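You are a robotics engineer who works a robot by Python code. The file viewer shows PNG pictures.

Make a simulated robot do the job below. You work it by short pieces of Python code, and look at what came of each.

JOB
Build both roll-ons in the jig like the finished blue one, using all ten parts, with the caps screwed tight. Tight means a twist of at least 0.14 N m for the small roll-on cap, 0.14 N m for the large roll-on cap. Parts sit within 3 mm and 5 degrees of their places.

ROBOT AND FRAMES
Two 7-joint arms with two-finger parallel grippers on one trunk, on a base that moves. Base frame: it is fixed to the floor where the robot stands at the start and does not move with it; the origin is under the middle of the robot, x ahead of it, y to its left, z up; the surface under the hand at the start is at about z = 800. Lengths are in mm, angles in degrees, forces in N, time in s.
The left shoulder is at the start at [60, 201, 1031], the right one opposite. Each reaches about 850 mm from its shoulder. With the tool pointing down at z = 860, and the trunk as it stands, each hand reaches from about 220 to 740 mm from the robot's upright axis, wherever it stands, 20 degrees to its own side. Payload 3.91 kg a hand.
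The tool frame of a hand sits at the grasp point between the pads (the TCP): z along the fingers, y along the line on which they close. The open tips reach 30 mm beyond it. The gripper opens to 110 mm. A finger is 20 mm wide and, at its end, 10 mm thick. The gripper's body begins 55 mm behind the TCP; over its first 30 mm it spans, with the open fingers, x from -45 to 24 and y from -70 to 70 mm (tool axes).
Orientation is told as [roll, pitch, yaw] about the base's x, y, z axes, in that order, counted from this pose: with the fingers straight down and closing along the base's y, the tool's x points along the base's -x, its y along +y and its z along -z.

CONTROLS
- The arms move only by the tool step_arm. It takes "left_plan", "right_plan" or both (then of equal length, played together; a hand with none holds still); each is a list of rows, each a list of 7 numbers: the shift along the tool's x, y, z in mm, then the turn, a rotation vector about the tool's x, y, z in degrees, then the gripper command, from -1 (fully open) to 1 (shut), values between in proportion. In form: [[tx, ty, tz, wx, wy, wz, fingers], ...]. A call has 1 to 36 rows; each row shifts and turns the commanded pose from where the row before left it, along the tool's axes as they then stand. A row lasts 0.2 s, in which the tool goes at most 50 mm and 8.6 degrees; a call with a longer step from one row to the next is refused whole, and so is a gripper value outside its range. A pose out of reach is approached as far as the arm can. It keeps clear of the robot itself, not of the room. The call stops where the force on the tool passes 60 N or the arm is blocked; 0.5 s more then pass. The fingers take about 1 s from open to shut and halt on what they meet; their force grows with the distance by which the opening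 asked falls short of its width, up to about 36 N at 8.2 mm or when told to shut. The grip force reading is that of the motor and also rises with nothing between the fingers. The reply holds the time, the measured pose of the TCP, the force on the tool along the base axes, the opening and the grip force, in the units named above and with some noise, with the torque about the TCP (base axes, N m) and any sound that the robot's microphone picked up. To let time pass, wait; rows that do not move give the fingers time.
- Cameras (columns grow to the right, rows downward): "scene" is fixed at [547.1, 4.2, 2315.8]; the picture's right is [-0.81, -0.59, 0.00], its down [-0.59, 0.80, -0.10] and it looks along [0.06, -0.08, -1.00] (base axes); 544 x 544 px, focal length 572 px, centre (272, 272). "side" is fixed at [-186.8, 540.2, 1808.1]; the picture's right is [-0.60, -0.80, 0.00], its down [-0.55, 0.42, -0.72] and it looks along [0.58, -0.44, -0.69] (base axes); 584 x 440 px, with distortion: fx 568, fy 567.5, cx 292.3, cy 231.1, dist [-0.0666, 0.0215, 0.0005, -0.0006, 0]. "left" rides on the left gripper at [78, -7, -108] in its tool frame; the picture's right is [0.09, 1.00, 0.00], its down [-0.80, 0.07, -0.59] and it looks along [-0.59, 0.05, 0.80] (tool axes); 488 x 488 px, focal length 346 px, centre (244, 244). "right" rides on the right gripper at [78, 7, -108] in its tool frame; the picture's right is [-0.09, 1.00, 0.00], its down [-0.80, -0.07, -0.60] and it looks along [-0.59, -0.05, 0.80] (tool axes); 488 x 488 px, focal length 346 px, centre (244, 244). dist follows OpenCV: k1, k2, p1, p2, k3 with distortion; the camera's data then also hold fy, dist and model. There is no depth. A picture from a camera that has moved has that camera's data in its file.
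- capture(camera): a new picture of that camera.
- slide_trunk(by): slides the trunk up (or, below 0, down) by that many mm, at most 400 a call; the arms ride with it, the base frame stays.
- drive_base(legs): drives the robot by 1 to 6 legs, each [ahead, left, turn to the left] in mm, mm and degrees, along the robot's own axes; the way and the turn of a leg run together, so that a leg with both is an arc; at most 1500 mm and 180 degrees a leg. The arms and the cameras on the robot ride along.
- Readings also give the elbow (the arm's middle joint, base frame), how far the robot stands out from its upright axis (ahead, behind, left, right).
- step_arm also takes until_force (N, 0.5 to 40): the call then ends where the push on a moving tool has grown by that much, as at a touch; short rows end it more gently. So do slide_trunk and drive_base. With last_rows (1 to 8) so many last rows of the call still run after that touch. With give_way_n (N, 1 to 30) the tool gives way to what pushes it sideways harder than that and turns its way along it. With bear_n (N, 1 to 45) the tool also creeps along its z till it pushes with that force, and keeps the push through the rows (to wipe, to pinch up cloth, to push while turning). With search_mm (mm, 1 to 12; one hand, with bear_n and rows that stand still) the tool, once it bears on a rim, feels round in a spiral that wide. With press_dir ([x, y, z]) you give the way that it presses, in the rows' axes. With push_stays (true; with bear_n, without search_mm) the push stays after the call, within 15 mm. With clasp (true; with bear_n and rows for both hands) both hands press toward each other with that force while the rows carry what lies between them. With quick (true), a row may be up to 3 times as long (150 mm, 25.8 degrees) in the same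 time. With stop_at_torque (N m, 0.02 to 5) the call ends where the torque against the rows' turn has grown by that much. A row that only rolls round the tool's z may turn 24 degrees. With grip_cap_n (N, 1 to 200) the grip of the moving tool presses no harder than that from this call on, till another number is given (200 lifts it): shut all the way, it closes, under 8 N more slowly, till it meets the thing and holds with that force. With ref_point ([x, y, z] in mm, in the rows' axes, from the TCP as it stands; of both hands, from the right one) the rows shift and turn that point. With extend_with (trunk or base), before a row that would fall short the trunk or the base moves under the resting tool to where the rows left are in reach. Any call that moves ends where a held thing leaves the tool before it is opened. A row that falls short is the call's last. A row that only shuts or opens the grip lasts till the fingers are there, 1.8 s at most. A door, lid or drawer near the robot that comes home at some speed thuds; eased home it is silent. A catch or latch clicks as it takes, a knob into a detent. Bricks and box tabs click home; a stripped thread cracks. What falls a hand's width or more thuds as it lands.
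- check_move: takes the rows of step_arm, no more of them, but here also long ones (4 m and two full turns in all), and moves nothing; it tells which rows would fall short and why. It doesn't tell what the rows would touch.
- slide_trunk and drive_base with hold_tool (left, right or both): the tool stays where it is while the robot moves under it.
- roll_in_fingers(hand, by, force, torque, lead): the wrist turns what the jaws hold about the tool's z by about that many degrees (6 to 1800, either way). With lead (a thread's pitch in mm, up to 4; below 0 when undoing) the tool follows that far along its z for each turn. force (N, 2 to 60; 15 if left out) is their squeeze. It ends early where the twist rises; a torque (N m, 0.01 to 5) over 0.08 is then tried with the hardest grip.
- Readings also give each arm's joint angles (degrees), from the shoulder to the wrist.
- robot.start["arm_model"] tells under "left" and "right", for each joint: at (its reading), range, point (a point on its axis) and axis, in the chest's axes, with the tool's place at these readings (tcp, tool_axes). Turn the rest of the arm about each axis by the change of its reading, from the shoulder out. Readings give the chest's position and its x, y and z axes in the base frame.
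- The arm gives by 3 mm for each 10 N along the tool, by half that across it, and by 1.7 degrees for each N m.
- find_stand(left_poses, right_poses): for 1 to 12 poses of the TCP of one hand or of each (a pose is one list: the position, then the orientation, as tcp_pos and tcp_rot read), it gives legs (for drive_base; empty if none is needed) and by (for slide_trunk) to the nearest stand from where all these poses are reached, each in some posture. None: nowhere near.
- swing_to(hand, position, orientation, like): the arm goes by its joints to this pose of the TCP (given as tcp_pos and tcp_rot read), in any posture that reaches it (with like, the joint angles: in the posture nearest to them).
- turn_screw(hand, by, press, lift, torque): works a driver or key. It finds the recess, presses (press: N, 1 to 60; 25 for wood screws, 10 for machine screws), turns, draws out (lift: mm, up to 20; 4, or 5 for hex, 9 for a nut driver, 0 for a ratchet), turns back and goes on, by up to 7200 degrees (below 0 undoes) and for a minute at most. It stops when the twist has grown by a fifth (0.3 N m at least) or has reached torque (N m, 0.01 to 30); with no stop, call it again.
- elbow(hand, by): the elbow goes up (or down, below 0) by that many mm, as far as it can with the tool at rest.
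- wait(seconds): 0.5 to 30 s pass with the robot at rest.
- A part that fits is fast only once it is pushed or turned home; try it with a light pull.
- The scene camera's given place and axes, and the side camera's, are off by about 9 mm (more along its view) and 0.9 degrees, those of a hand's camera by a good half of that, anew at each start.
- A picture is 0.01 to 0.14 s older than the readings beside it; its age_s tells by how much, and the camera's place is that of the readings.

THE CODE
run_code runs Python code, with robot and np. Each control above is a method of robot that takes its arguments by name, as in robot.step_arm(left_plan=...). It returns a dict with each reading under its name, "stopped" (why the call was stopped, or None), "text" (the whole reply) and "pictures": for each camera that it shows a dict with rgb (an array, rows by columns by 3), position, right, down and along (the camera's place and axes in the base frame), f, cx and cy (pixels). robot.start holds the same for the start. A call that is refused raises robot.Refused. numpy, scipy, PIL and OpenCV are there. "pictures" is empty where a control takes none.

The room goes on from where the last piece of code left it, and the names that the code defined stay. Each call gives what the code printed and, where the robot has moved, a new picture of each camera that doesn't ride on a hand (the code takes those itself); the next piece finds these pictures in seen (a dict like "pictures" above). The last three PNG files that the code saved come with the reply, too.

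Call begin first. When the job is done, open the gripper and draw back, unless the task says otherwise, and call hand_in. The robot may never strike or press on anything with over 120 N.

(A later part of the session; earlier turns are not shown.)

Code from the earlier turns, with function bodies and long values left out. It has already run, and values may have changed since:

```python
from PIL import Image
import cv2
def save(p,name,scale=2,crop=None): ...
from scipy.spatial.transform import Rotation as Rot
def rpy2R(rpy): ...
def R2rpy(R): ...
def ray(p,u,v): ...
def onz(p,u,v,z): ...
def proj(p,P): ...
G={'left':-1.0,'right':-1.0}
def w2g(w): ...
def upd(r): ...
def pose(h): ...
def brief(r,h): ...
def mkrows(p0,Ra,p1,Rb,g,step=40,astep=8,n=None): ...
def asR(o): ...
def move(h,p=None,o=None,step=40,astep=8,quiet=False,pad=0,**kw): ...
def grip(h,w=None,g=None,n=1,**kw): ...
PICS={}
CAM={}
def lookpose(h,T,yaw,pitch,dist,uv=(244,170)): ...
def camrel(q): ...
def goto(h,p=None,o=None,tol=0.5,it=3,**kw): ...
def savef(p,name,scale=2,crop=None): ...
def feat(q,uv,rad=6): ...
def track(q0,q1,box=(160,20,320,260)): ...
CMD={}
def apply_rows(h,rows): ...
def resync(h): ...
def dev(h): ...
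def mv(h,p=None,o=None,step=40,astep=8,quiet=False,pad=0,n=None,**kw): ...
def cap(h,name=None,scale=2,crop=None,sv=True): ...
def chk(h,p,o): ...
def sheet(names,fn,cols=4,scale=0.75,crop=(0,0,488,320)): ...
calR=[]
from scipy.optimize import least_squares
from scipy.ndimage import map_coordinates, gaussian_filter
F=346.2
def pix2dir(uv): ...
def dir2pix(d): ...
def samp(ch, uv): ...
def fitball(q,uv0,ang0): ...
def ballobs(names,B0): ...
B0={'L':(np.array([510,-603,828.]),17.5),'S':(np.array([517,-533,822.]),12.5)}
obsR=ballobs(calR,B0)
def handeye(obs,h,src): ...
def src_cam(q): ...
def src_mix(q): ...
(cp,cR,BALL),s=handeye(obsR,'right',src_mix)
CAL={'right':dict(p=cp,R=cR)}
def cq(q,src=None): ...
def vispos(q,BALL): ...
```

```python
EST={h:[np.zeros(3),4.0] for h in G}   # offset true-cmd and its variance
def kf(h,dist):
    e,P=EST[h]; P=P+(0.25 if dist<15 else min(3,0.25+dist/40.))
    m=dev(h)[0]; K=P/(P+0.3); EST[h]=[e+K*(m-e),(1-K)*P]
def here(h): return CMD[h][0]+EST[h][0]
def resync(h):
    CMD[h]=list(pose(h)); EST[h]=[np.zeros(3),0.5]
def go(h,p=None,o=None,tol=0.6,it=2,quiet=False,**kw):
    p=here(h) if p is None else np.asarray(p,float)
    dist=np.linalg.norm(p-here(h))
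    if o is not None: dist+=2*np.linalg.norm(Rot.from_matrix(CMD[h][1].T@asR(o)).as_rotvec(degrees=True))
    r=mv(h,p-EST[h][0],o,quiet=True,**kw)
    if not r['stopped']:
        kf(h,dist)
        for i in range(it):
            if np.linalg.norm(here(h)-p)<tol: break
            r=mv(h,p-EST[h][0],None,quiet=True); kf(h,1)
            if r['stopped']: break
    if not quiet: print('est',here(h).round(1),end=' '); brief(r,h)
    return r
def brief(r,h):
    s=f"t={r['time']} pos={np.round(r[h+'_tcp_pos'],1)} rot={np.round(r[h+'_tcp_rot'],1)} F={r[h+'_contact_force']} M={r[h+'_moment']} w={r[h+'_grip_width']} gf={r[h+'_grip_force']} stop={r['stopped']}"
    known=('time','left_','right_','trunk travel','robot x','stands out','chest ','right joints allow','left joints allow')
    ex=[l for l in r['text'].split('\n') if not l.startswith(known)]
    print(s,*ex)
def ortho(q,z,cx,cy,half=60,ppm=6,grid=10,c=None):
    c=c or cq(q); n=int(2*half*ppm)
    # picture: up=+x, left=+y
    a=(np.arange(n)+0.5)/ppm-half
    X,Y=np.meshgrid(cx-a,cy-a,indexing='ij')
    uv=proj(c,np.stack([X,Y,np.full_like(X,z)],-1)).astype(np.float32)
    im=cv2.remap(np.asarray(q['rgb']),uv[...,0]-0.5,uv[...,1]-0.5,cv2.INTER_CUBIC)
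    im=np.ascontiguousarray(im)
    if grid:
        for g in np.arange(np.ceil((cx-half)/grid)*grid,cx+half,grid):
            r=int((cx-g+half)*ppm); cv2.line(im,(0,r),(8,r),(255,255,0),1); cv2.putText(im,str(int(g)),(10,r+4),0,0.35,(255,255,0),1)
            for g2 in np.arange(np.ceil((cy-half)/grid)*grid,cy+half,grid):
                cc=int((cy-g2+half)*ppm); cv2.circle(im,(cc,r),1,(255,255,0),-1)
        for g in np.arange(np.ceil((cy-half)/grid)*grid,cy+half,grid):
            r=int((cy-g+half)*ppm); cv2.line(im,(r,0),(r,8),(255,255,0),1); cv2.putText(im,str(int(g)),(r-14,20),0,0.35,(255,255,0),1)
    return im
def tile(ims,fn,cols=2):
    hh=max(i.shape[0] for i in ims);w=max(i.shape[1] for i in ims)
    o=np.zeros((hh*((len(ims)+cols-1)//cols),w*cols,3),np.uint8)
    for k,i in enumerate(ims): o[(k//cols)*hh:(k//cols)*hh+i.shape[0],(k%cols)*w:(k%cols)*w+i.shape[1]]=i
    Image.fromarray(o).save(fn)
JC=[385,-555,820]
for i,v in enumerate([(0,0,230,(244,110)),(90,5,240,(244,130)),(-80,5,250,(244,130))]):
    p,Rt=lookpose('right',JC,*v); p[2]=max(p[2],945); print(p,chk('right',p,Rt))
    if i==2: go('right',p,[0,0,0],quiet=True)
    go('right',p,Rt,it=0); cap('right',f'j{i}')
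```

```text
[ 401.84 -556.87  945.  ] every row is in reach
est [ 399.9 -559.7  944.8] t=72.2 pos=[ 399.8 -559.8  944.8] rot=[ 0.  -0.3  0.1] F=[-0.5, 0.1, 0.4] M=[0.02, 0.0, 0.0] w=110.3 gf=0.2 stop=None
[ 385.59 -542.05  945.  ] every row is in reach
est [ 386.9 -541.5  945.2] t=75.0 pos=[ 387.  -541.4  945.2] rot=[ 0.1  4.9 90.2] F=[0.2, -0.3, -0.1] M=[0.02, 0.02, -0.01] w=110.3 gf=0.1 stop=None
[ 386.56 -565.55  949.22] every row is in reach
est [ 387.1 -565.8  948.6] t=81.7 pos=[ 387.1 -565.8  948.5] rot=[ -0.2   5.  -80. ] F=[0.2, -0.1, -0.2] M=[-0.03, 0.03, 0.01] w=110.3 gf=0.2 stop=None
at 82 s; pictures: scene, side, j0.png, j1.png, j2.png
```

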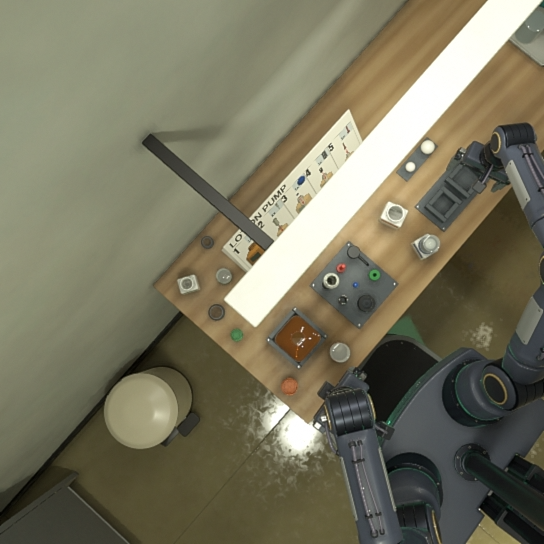

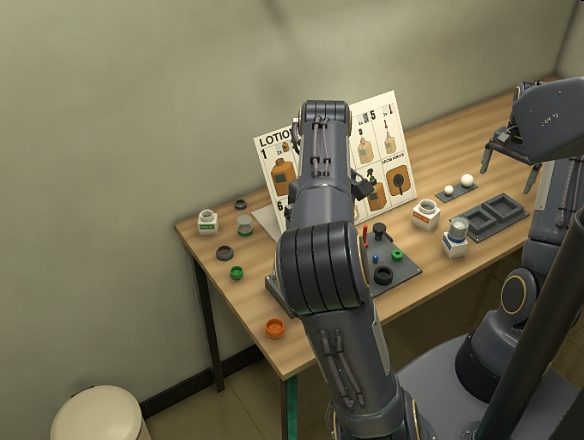

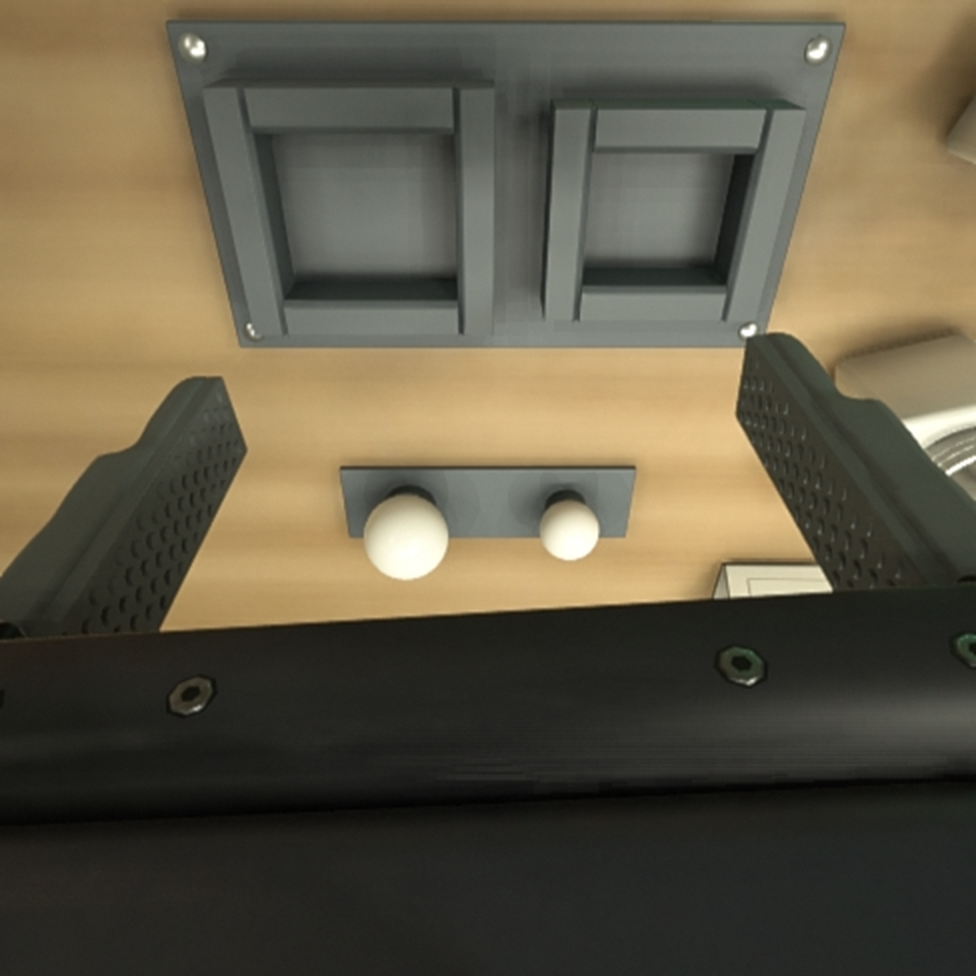

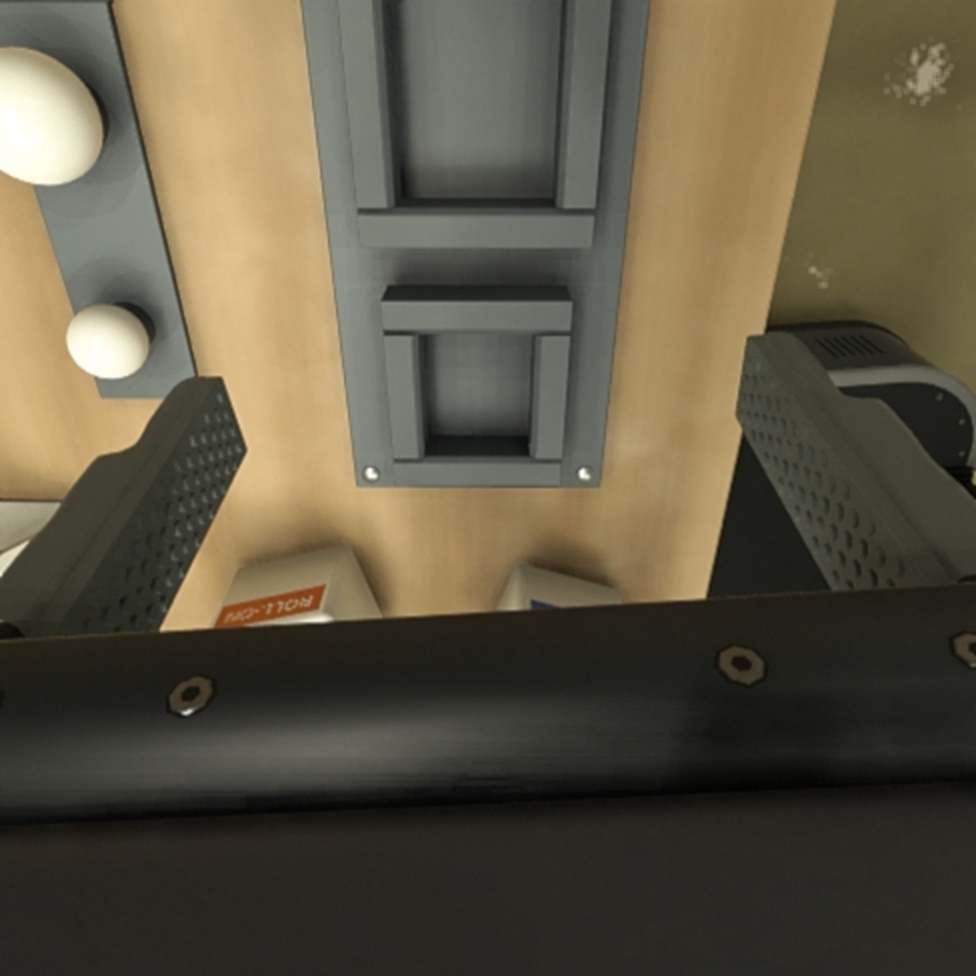

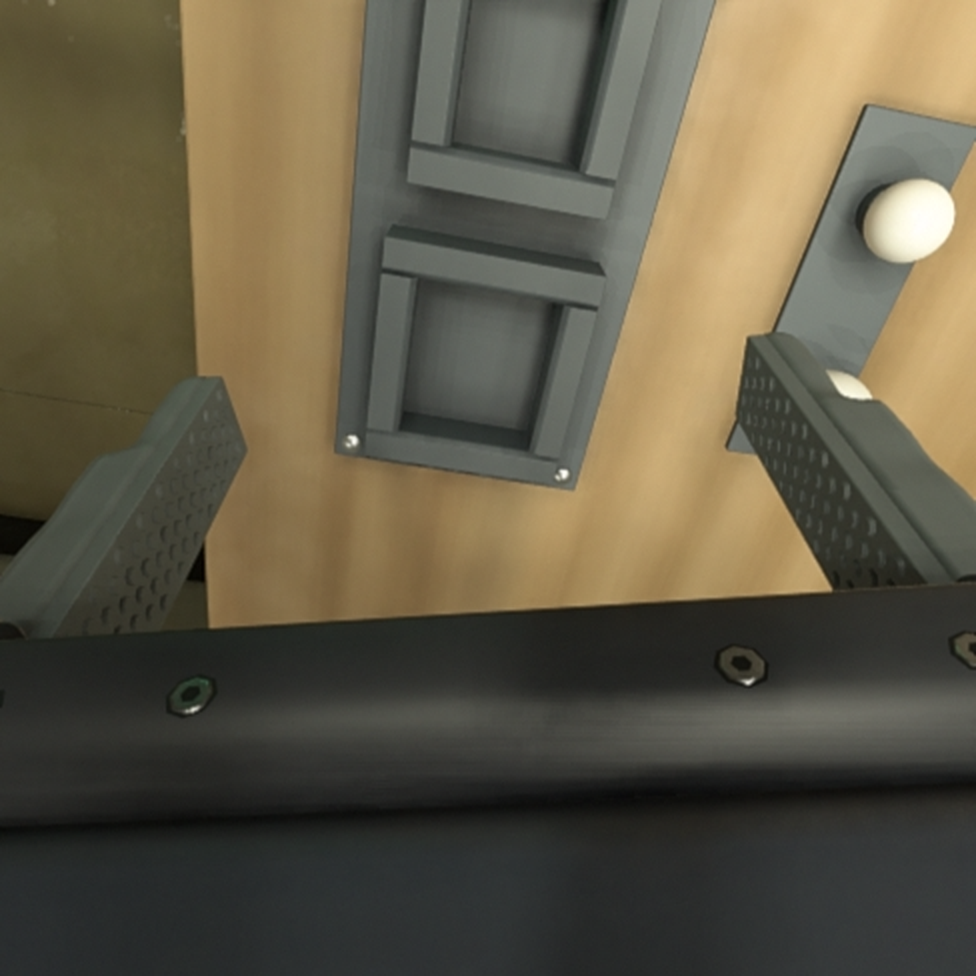

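```python
def tri(obs,s=2):
    A=np.zeros((3,3));b=np.zeros(3);rs=[]
    for n,u,v in obs:
        o,d=ray(cq(PICS[n]),u/s,v/s);M=np.eye(3)-np.outer(d,d);A+=M;b+=M@o;rs.append((o,M))
    P=np.linalg.solve(A,b); return P.round(1),[round(float(np.linalg.norm(M@(P-o))),1) for o,M in rs]
print('L -x+y',tri([('j0',494,88),('j1',592,248),('j2',385,237)]))
print('L +x+y',tri([('j0',492,336),('j1',360,247),('j2',606,277)]))
print('S -x-y',tri([('j0',554,108),('j1',571,301),('j2',407,182)]))
print('S +x-y',tri([('j0',545,320),('j1',383,300),('j2',607,218)]))
print('plate',tri([('j0',239,347),('j2',574,490)]),tri([('j0',168,22),('j2',335,453)]),tri([('j0',845,24),('j1',600,486)]))
tile([ortho(PICS[n],820,385,-555,100,3.5) for n in ('j0','j1','j2','jig1') if 'h' in PICS[n]],'o.png',2)
```

```text
L -x+y (array([ 352.3, -552.6,  827.9]), [0.1, 0.4, 0.4])
L +x+y (array([ 425.9, -558.5,  828.2]), [0.5, 0.2, 0.4])
S -x-y (array([ 358.9, -535.8,  826.7]), [0.3, 0.2, 0.3])
S +x-y (array([ 422.3, -540.4,  826.4]), [0.4, 0.9, 0.6])
plate (array([ 433.5, -656.1,  804.7]), [0.5, 0.5]) (array([ 330.8, -645.7,  807.8]), [0.1, 0.1]) (array([ 346.3, -451. ,  809.7]), [0.3, 0.3])
at 82 s; pictures: o.png
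```

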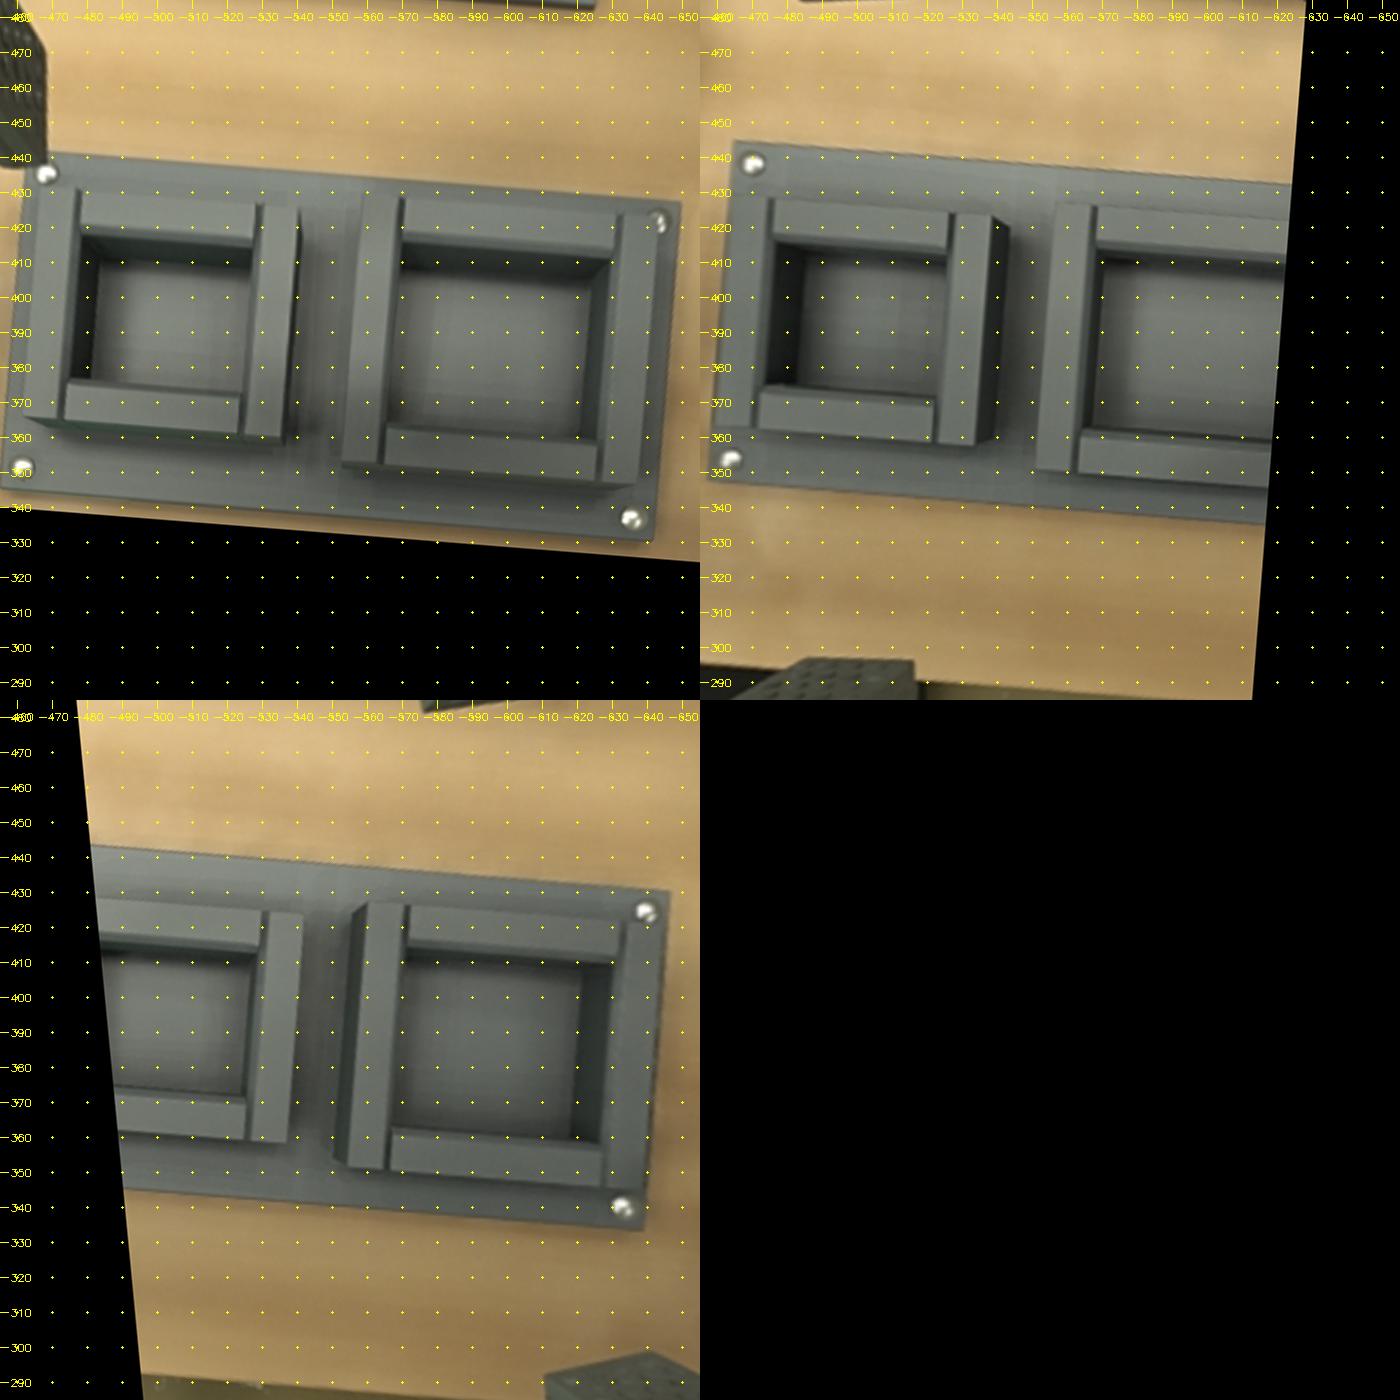

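```python
def orthoR(q,z,C,yaw,half=45,ppm=8,grid=10,c=None):
    c=c or cq(q); n=int(2*half*ppm)
    a=(np.arange(n)+0.5)/ppm-half
    A,B=np.meshgrid(-a,-a,indexing='ij'); cs,sn=np.cos(np.radians(yaw)),np.sin(np.radians(yaw))
    X=C[0]+cs*A-sn*B;Y=C[1]+sn*A+cs*B
    uv=proj(c,np.stack([X,Y,np.full_like(X,z)],-1)).astype(np.float32)
    im=np.ascontiguousarray(cv2.remap(np.asarray(q['rgb']),uv[...,0]-0.5,uv[...,1]-0.5,cv2.INTER_CUBIC))
    if grid:
      gs=np.arange(-int(half//grid)*grid,half,grid)
      for g in gs:
        r=int((half-g)*ppm); cv2.putText(im,str(int(g)),(2,r+4),0,0.35,(255,255,0),1); cv2.putText(im,str(int(g)),(r-8,12),0,0.35,(255,255,0),1)
        for g2 in gs: cv2.circle(im,(int((half-g2)*ppm),r),1,(255,255,0) if (g or g2) else (255,0,0),-1)
    return im
JS=np.array([393.5,-501.5]);JL=np.array([386,-597.])
def boost(im): return np.clip((im.astype(float)-40)*2.2,0,255).astype(np.uint8)
tile([boost(orthoR(PICS[n],827,C,-4.5,45,6)) for C,ns in((JS,('j0','j1','j2')),(JL,('j0','j1','j2'))) for n in ns],'o.png',3)
BL=[478,-398,850]
go('right',[440,-520,980],[0,0,0],quiet=True)
for i,v in enumerate([(0,0,220,(244,90)),(90,-10,230,(244,170))]):
    p,Rt=lookpose('right',BL,*v); print(p,chk('right',p,Rt))
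```

```text
[ 507.95 -401.05  957.05] every row is in reach
[ 476.86 -432.71  947.11] every row is in reach
at 86 s; pictures: scene, side, o.png
```

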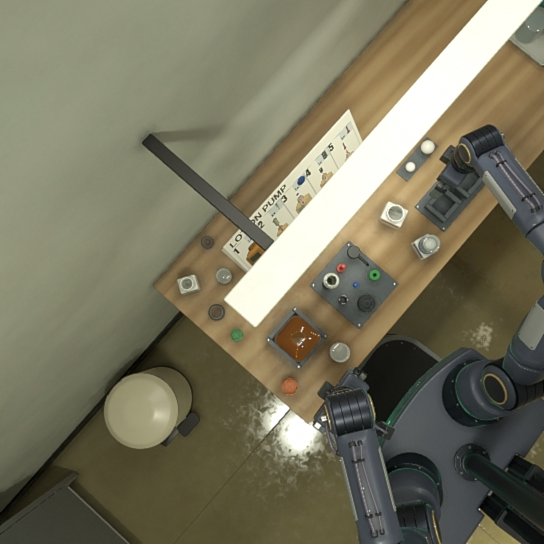

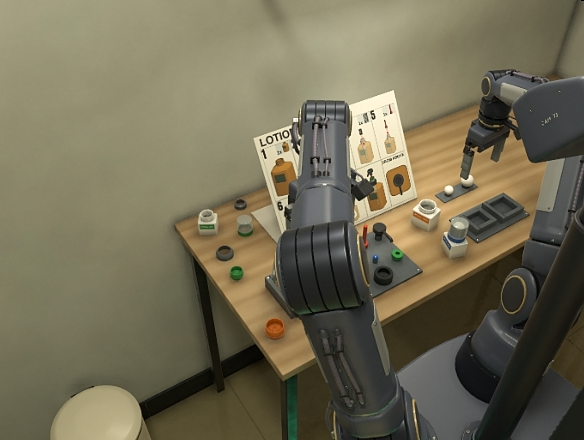

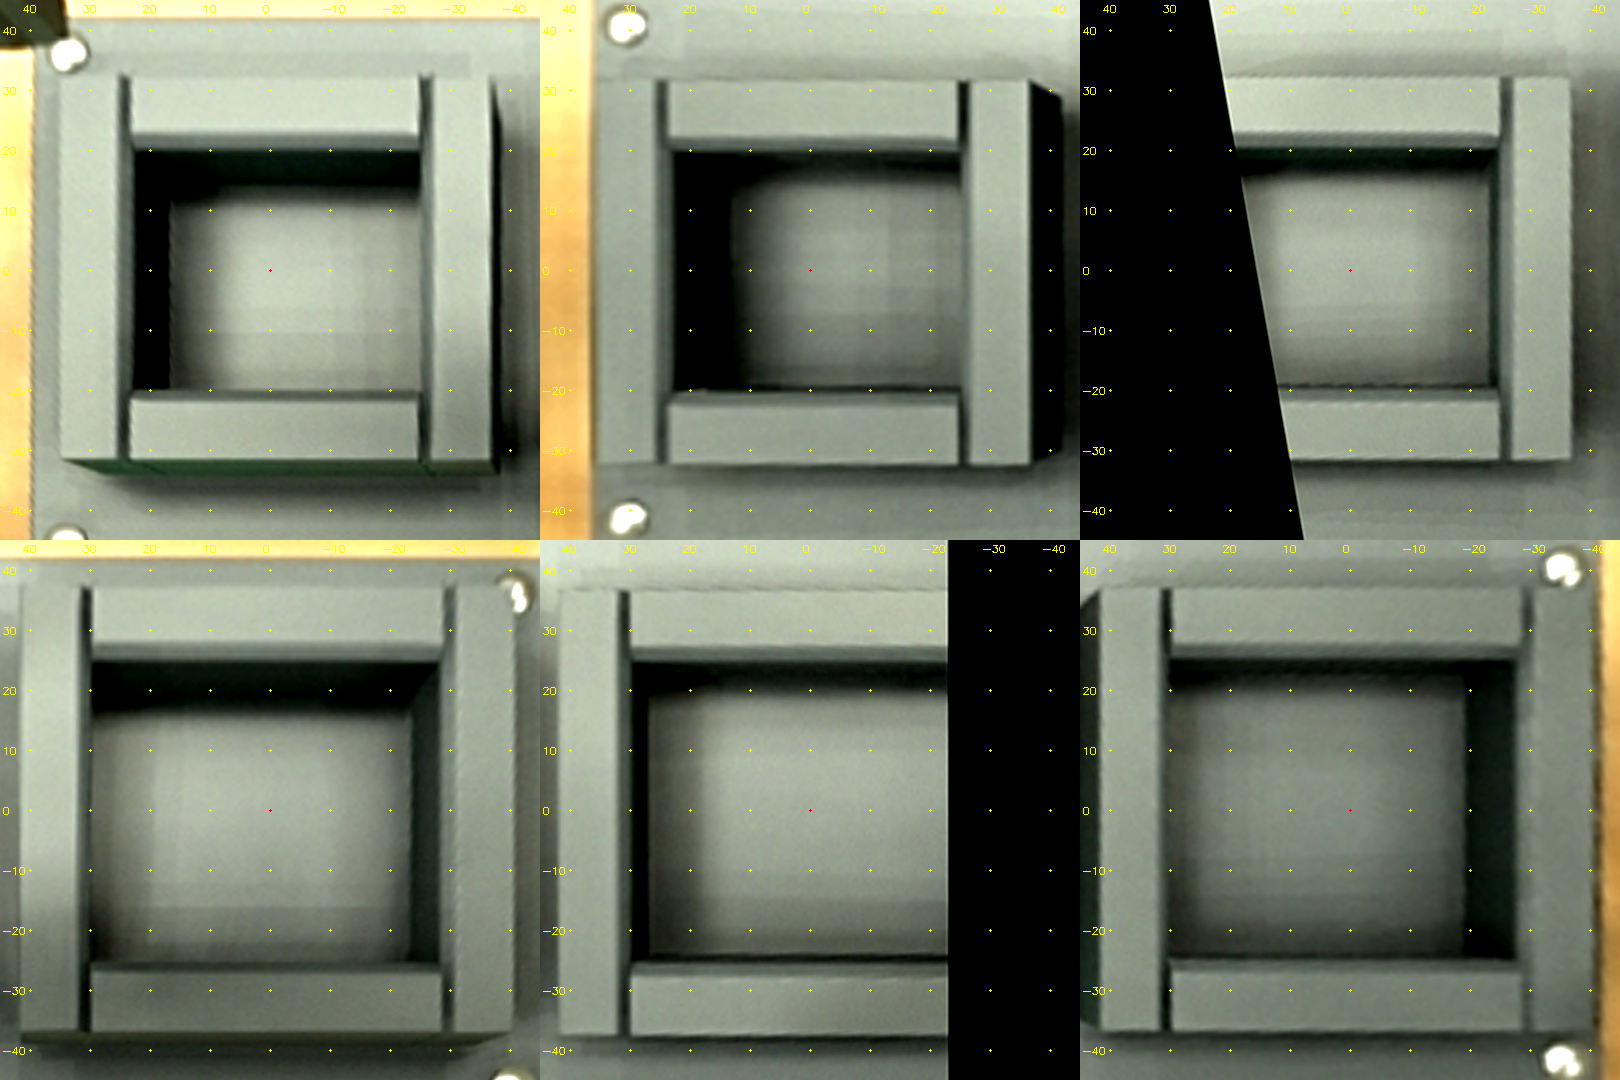

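```python
JS=np.array([393.6,-502.3]);JL=np.array([386.1,-596.1]);JYAW=-4.5
for i,v in enumerate([(0,0,220,(244,90)),(90,-10,230,(244,170))]):
    p,Rt=lookpose('right',BL,*v)
    go('right',p,Rt,it=0); cap('right',f'bl{i}',4,(124,0,364,260))
tile([orthoR(PICS[n],z,BL,0,45,6) for z in (853,865) for n in ('bl0','bl1')],'o.png',2)
```

```text
est [ 507.8 -401.7  956. ] t=86.9 pos=[ 507.8 -401.8  955.9] rot=[-0.1  0.2  0.2] F=[-0.2, -0.4, 0.2] M=[-0.03, -0.05, 0.04] w=110.3 gf=0.1 stop=None
est [ 477.2 -433.6  948.4] t=89.8 pos=[ 477.2 -433.7  948.5] rot=[ -0.2 -10.   90.4] F=[0.4, 1.2, 0.2] M=[0.01, -0.02, 0.02] w=110.3 gf=0.0 stop=None
at 90 s; pictures: scene, side, bl0.png, bl1.png, o.png
```

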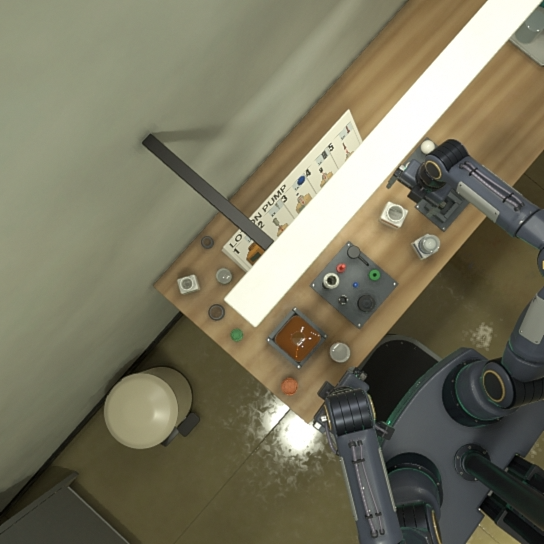

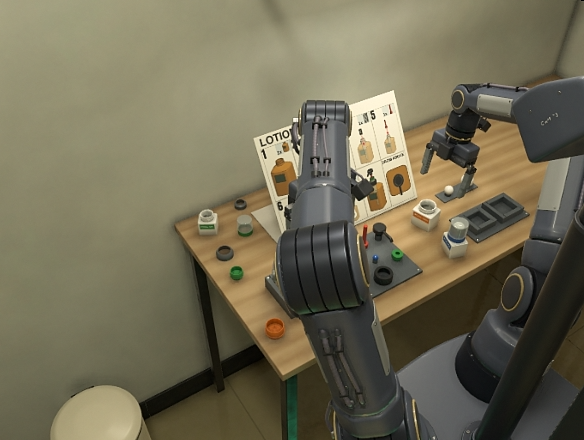

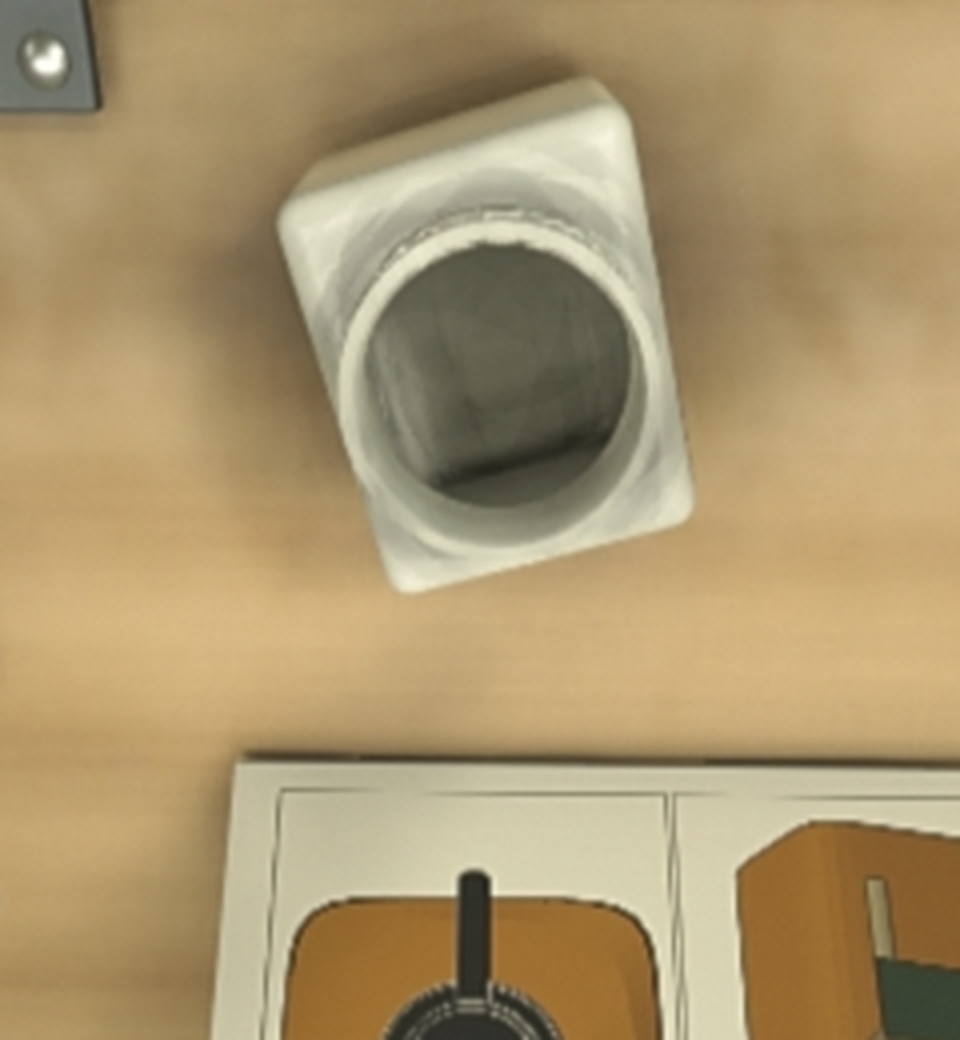

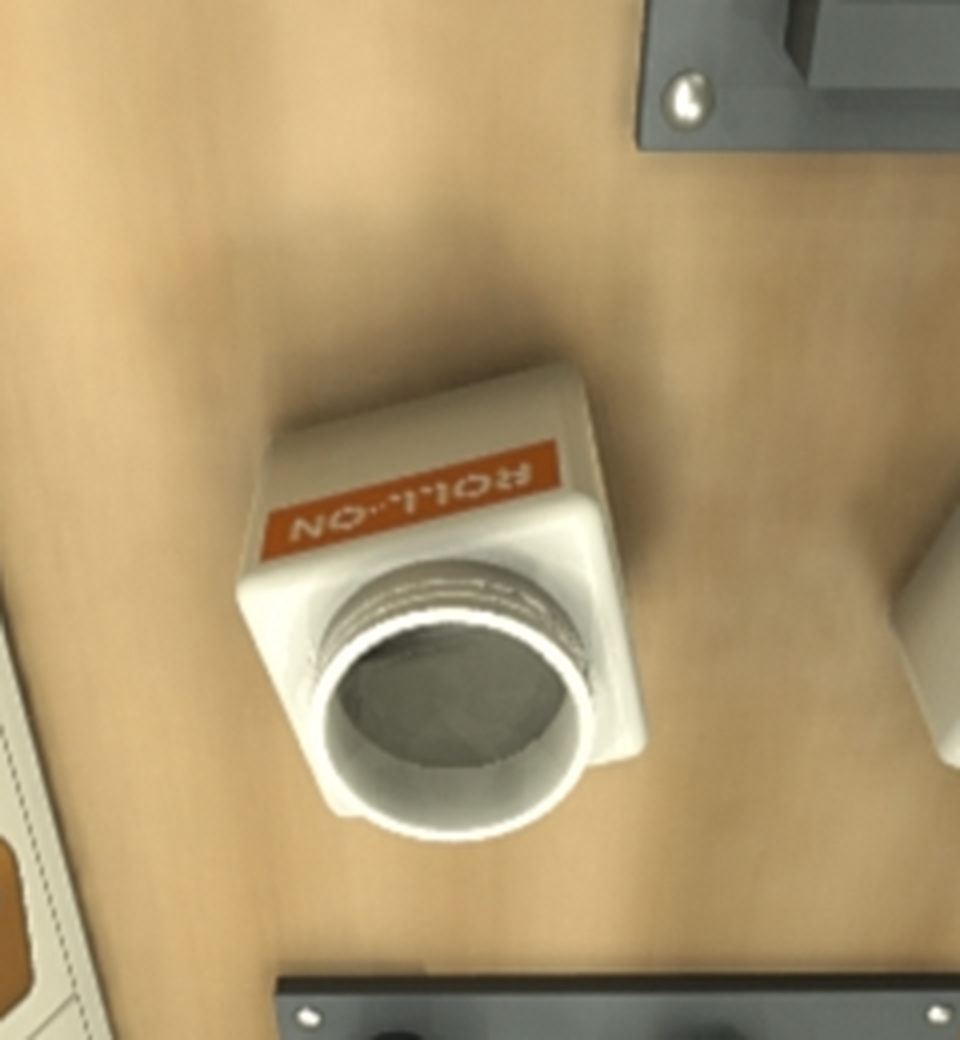

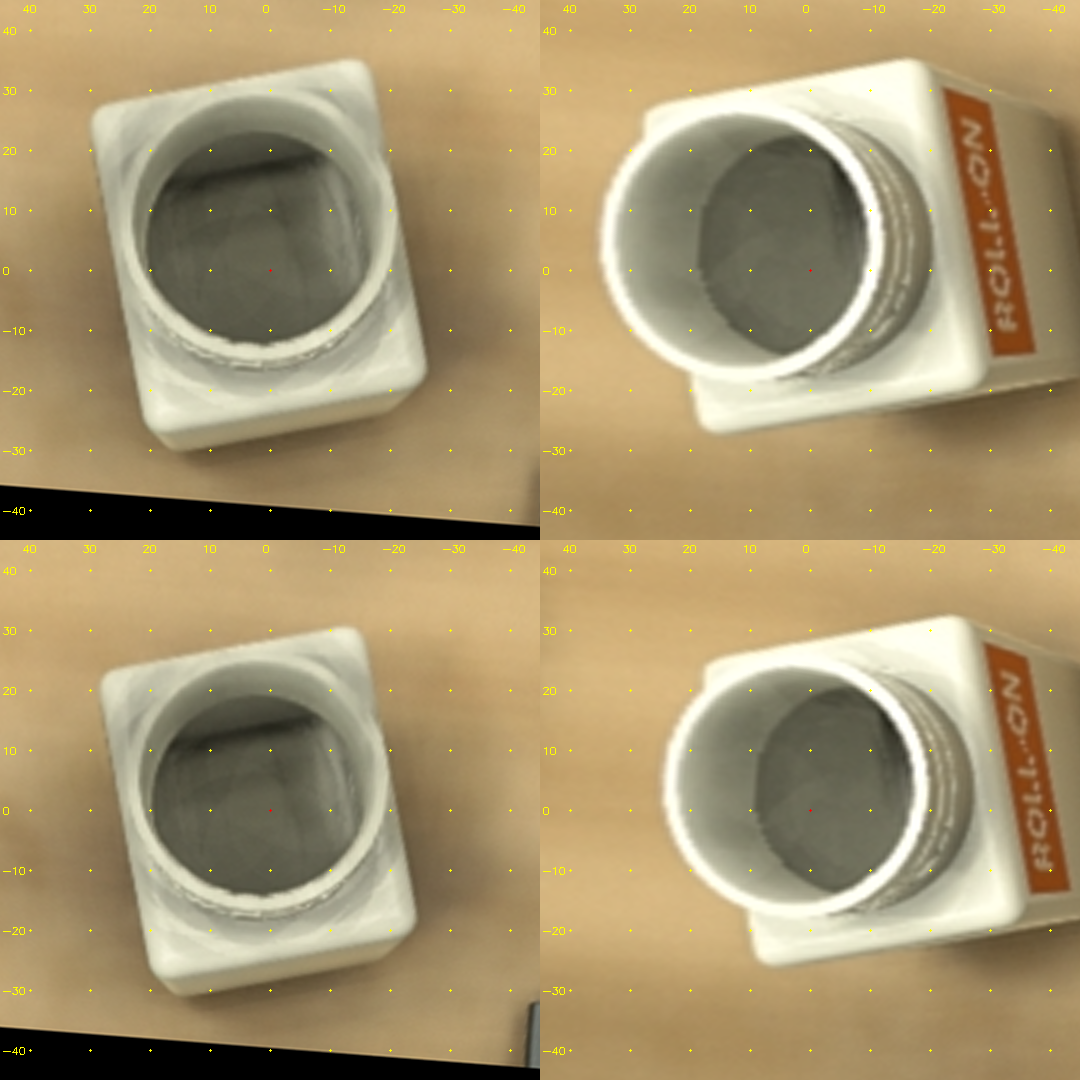

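```python
def grip(h,w=None,g=None,n=1,quiet=False,**kw):
    G[h]=w2g(w) if g is None else g
    r=upd(robot.step_arm(**{h+'_plan':[[0,0,0,0,0,0,G[h]]]*n},**kw))
    if not quiet: brief(r,h)
    return r
def t2pix(h,P):
    c=CAL[h]; return dir2pix((np.atleast_2d(P)-c['p'])@c['R'])
def overlay(q,uvs,scale=4,crop=(124,100,364,320),col=(255,0,0)):
    im=Image.fromarray(np.asarray(q['rgb'])).crop(crop); im=np.array(im.resize((int(im.width*scale),int(im.height*scale)),Image.BICUBIC))
    for uv in uvs:
        for u,v in np.atleast_2d(uv): cv2.circle(im,(int(round((u-crop[0])*scale*16-8)),int(round((v-crop[1])*scale*16-8))),20,col,-1,cv2.LINE_AA,4)
    return im
def fingerpts(w): return np.array([[x,s*y,z] for x in (-10,10) for s in (-1,1) for y in (w/2,w/2+10) for z in (30,)]+[[10,s*w/2,z] for s in (-1,1) for z in (20,10,0,-10)])
go('right',[465,-490,900],[0,0,0],quiet=True)
ims=[]
for w in (50,0):
    r=grip('right',w); q=cap('right',f'fr{w}',sv=False); ims.append(overlay(q,[t2pix('right',fingerpts(r['right_grip_width']))],4,(144,140,344,310)))
tile(ims,'o.png')
go('right',[465,-490,842],[0,0,0])
r=mv('right',CMD['right'][0]+[0,0,-20],step=1,until_force=3); print(r['text'])
```

```text
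t=94.6 pos=[ 462.9 -489.3  900. ] rot=[ 0.2 -0.2  0.1] F=[0.6, -0.2, 0.5] M=[0.0, -0.01, -0.03] w=50.2 gf=0.1 stop=None
t=95.8 pos=[ 463.1 -490.2  900.4] rot=[0.2 0.1 0.1] F=[0.9, 0.2, -0.3] M=[-0.03, 0.01, 0.0] w=0.1 gf=25.1 stop=None
est [ 464.3 -490.1  842.5] t=97.5 pos=[ 463.9 -490.1  842.8] rot=[0.2 0.  0.1] F=[-1.6, 0.3, -0.8] M=[0.03, 0.0, 0.02] w=0.1 gf=25.0 stop=None
STOP/DEV [-1.  -0.9  5.9] [0.2 0.1 0.1]
t=101.5 pos=[ 464.2 -489.4  829.8] rot=[0.2 0.1 0.1] F=[0.2, -0.8, 1.4] M=[0.01, 0.0, -0.02] w=0.1 gf=24.8 stop=stopped in row 17 (right hand): the force on the tool changed by as much as was asked; the commanded pose now lies on the row's line, as far along as the tool got stopped in row 17 (right hand): the force on the tool changed by as much as was asked; the commanded pose now lies on the row's line, as far along as the tool got
time: 101.5
left_tcp_pos: [374.2, 58.7, 1136.7]
left_tcp_rot: [0.2, 0.0, 0.0]
left_contact_force: [0.4, 0.3, 0.6]
left_moment: [-0.01, -0.01, 0.02]
left_grip_width: 110.0
left_grip_force: 0.2
left_joint angles: [-37.4, 15.8, 0.3, 89.3, -15.8, 87.7, 40.2]
left_elbow: [133.3, 260.2, 1355.4]
right_tcp_pos: [464.2, -489.4, 829.8]
right_tcp_rot: [0.2, 0.1, 0.1]
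right_contact_force: [0.2, -0.8, 1.4]
right_moment: [0.01, 0.0, -0.02]
right_grip_width: 0.1
right_grip_force: 24.8
right_joint angles: [32.3, 39.4, -2.2, 80.9, -19.8, 50.0, -22.5]
right_elbow: [238.8, -398.6, 1237.4]
right joints allow a turn about the tool's z of: [240.0, -170.0]
trunk travel left (down, up): [-475.0, 115.0]
robot x, y, heading: [0.6, -0.1, 0.0]
stands out: [518.0, 287.0, 333.0, 546.0]
chest position: [2.0, -1.7, 1030.4]
chest axes: [[1.0, 0.0, -0.0017], [0.0, 1.0, 0.0009], [0.0017, -0.0009, 1.0]]
stopped in row 17 (right hand): the force on the tool changed by as much as was asked; the commanded pose now lies on the row's line, as far along as the tool got
at 101 s; pictures: scene, side, o.png
```

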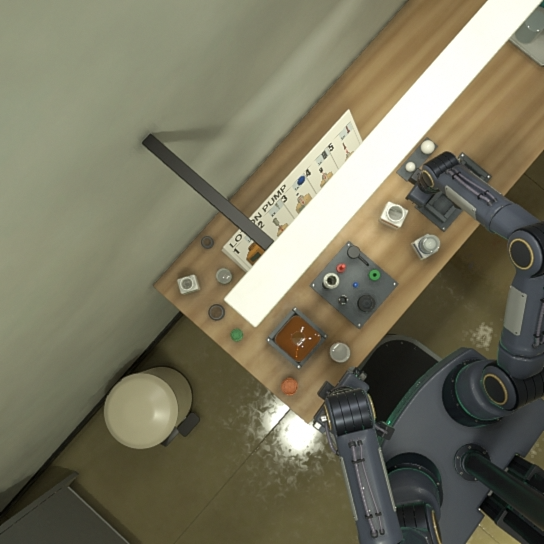

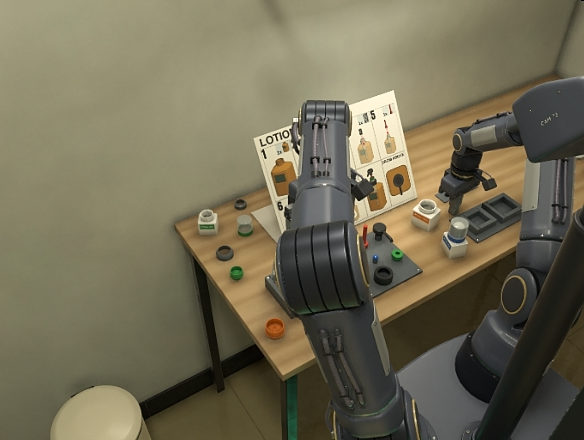

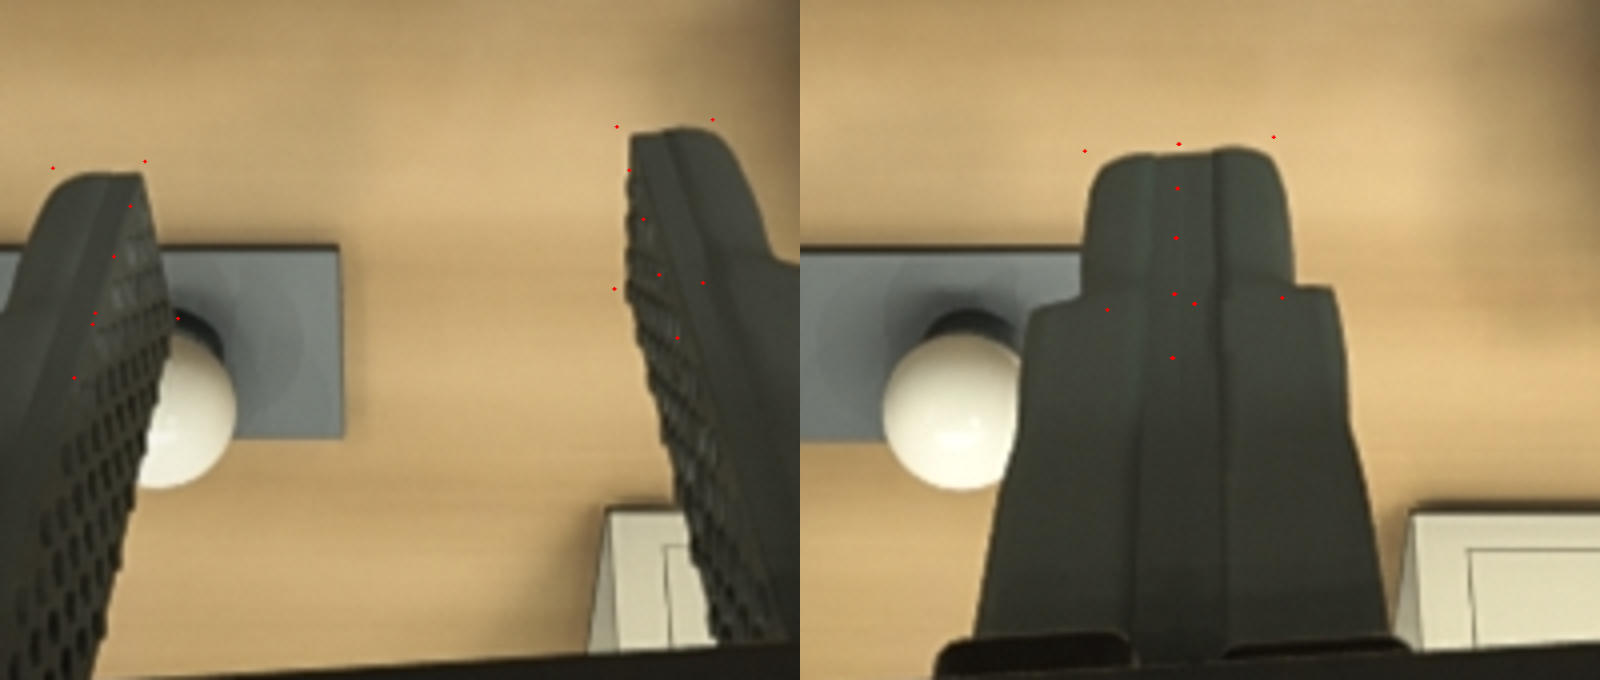

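```python
go('right',[465,-490,925],[0,0,0],quiet=True,it=0)
grip('right',72)
BLp=np.array([482,-396.5])
go('right',[*BLp,925],[0,0,10.4])
q=cap('right','g0',sv=False)
tile([orthoR(q,850,BLp,10.4,45,6),orthoR(q,866,BLp,10.4,45,6)],'o.png')
```

```text
t=103.4 pos=[ 466.1 -488.1  921.9] rot=[-0.1  0.   0.1] F=[-0.5, -0.4, 0.2] M=[-0.02, -0.03, -0.03] w=72.5 gf=0.1 stop=None
est [ 482.3 -397.1  925.2] t=105.5 pos=[ 482.5 -397.5  925.4] rot=[-0.1  0.  10.1] F=[0.3, -0.3, 0.0] M=[-0.03, 0.0, 0.04] w=72.5 gf=0.1 stop=None
at 106 s; pictures: scene, side, o.png
```

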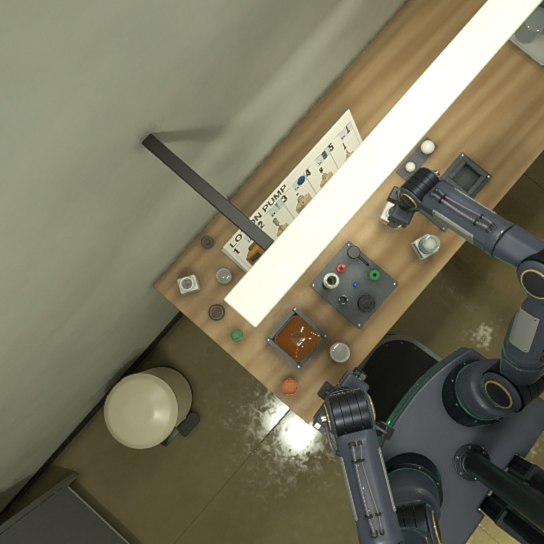

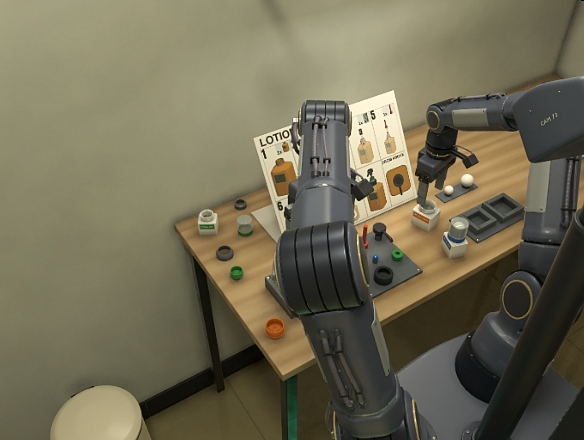

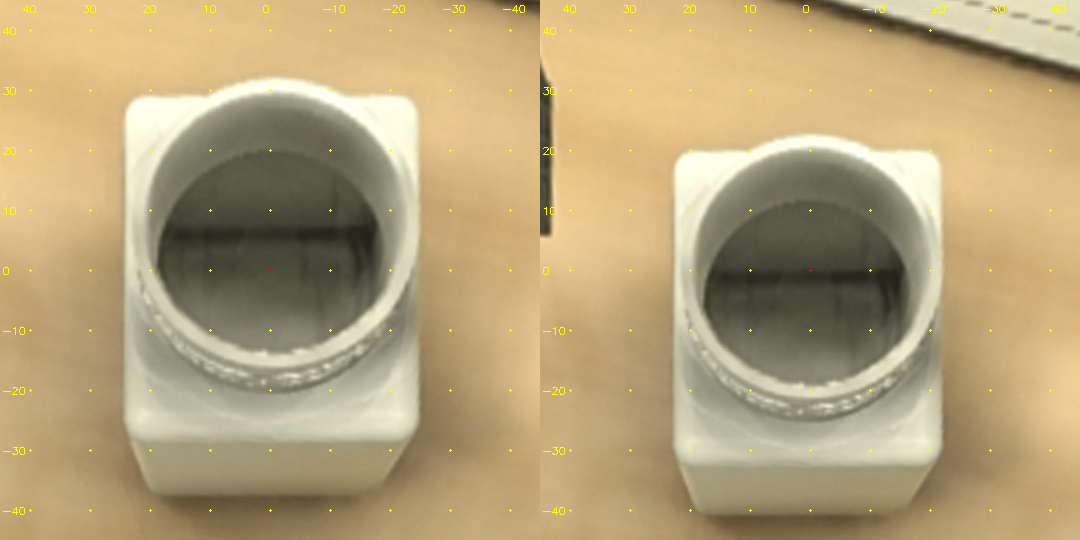

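```python
BLp=np.array([482.4,-396.7])
go('right',[*BLp,880],it=1,quiet=True,step=20)
go('right',[*BLp,858],step=8)
r=grip('right',g=1,grip_cap_n=25); grip('right',g=1,n=2)
q=cap('right','g1',3,(94,60,394,320))
go('right',[*BLp,920],step=15,it=0)
q=cap('right','g2',3,(94,60,394,320))
```

```text
est [ 482.  -396.2  858. ] t=109.1 pos=[ 481.8 -395.8  858. ] rot=[-0.1  0.  10.1] F=[0.5, -1.0, -0.5] M=[0.02, -0.02, 0.05] w=72.5 gf=0.0 stop=None
t=110.7 pos=[ 482.1 -395.7  857.9] rot=[-0.2  0.1 10. ] F=[0.4, 0.1, -0.2] M=[-0.07, 0.0, 0.01] w=48.6 gf=24.3 stop=None
t=111.9 pos=[ 482.1 -397.3  857.7] rot=[-0.1  0.1 10. ] F=[0.5, -0.1, 0.2] M=[0.02, 0.01, 0.0] w=48.6 gf=24.3 stop=None
est [ 482.1 -398.9  919.9] t=113.3 pos=[ 482.1 -399.2  919.9] rot=[-0.1  0.1 10. ] F=[0.4, -0.5, -0.7] M=[-0.02, -0.01, -0.02] w=48.6 gf=23.9 stop=None
at 113 s; pictures: scene, side, g1.png, g2.png
```

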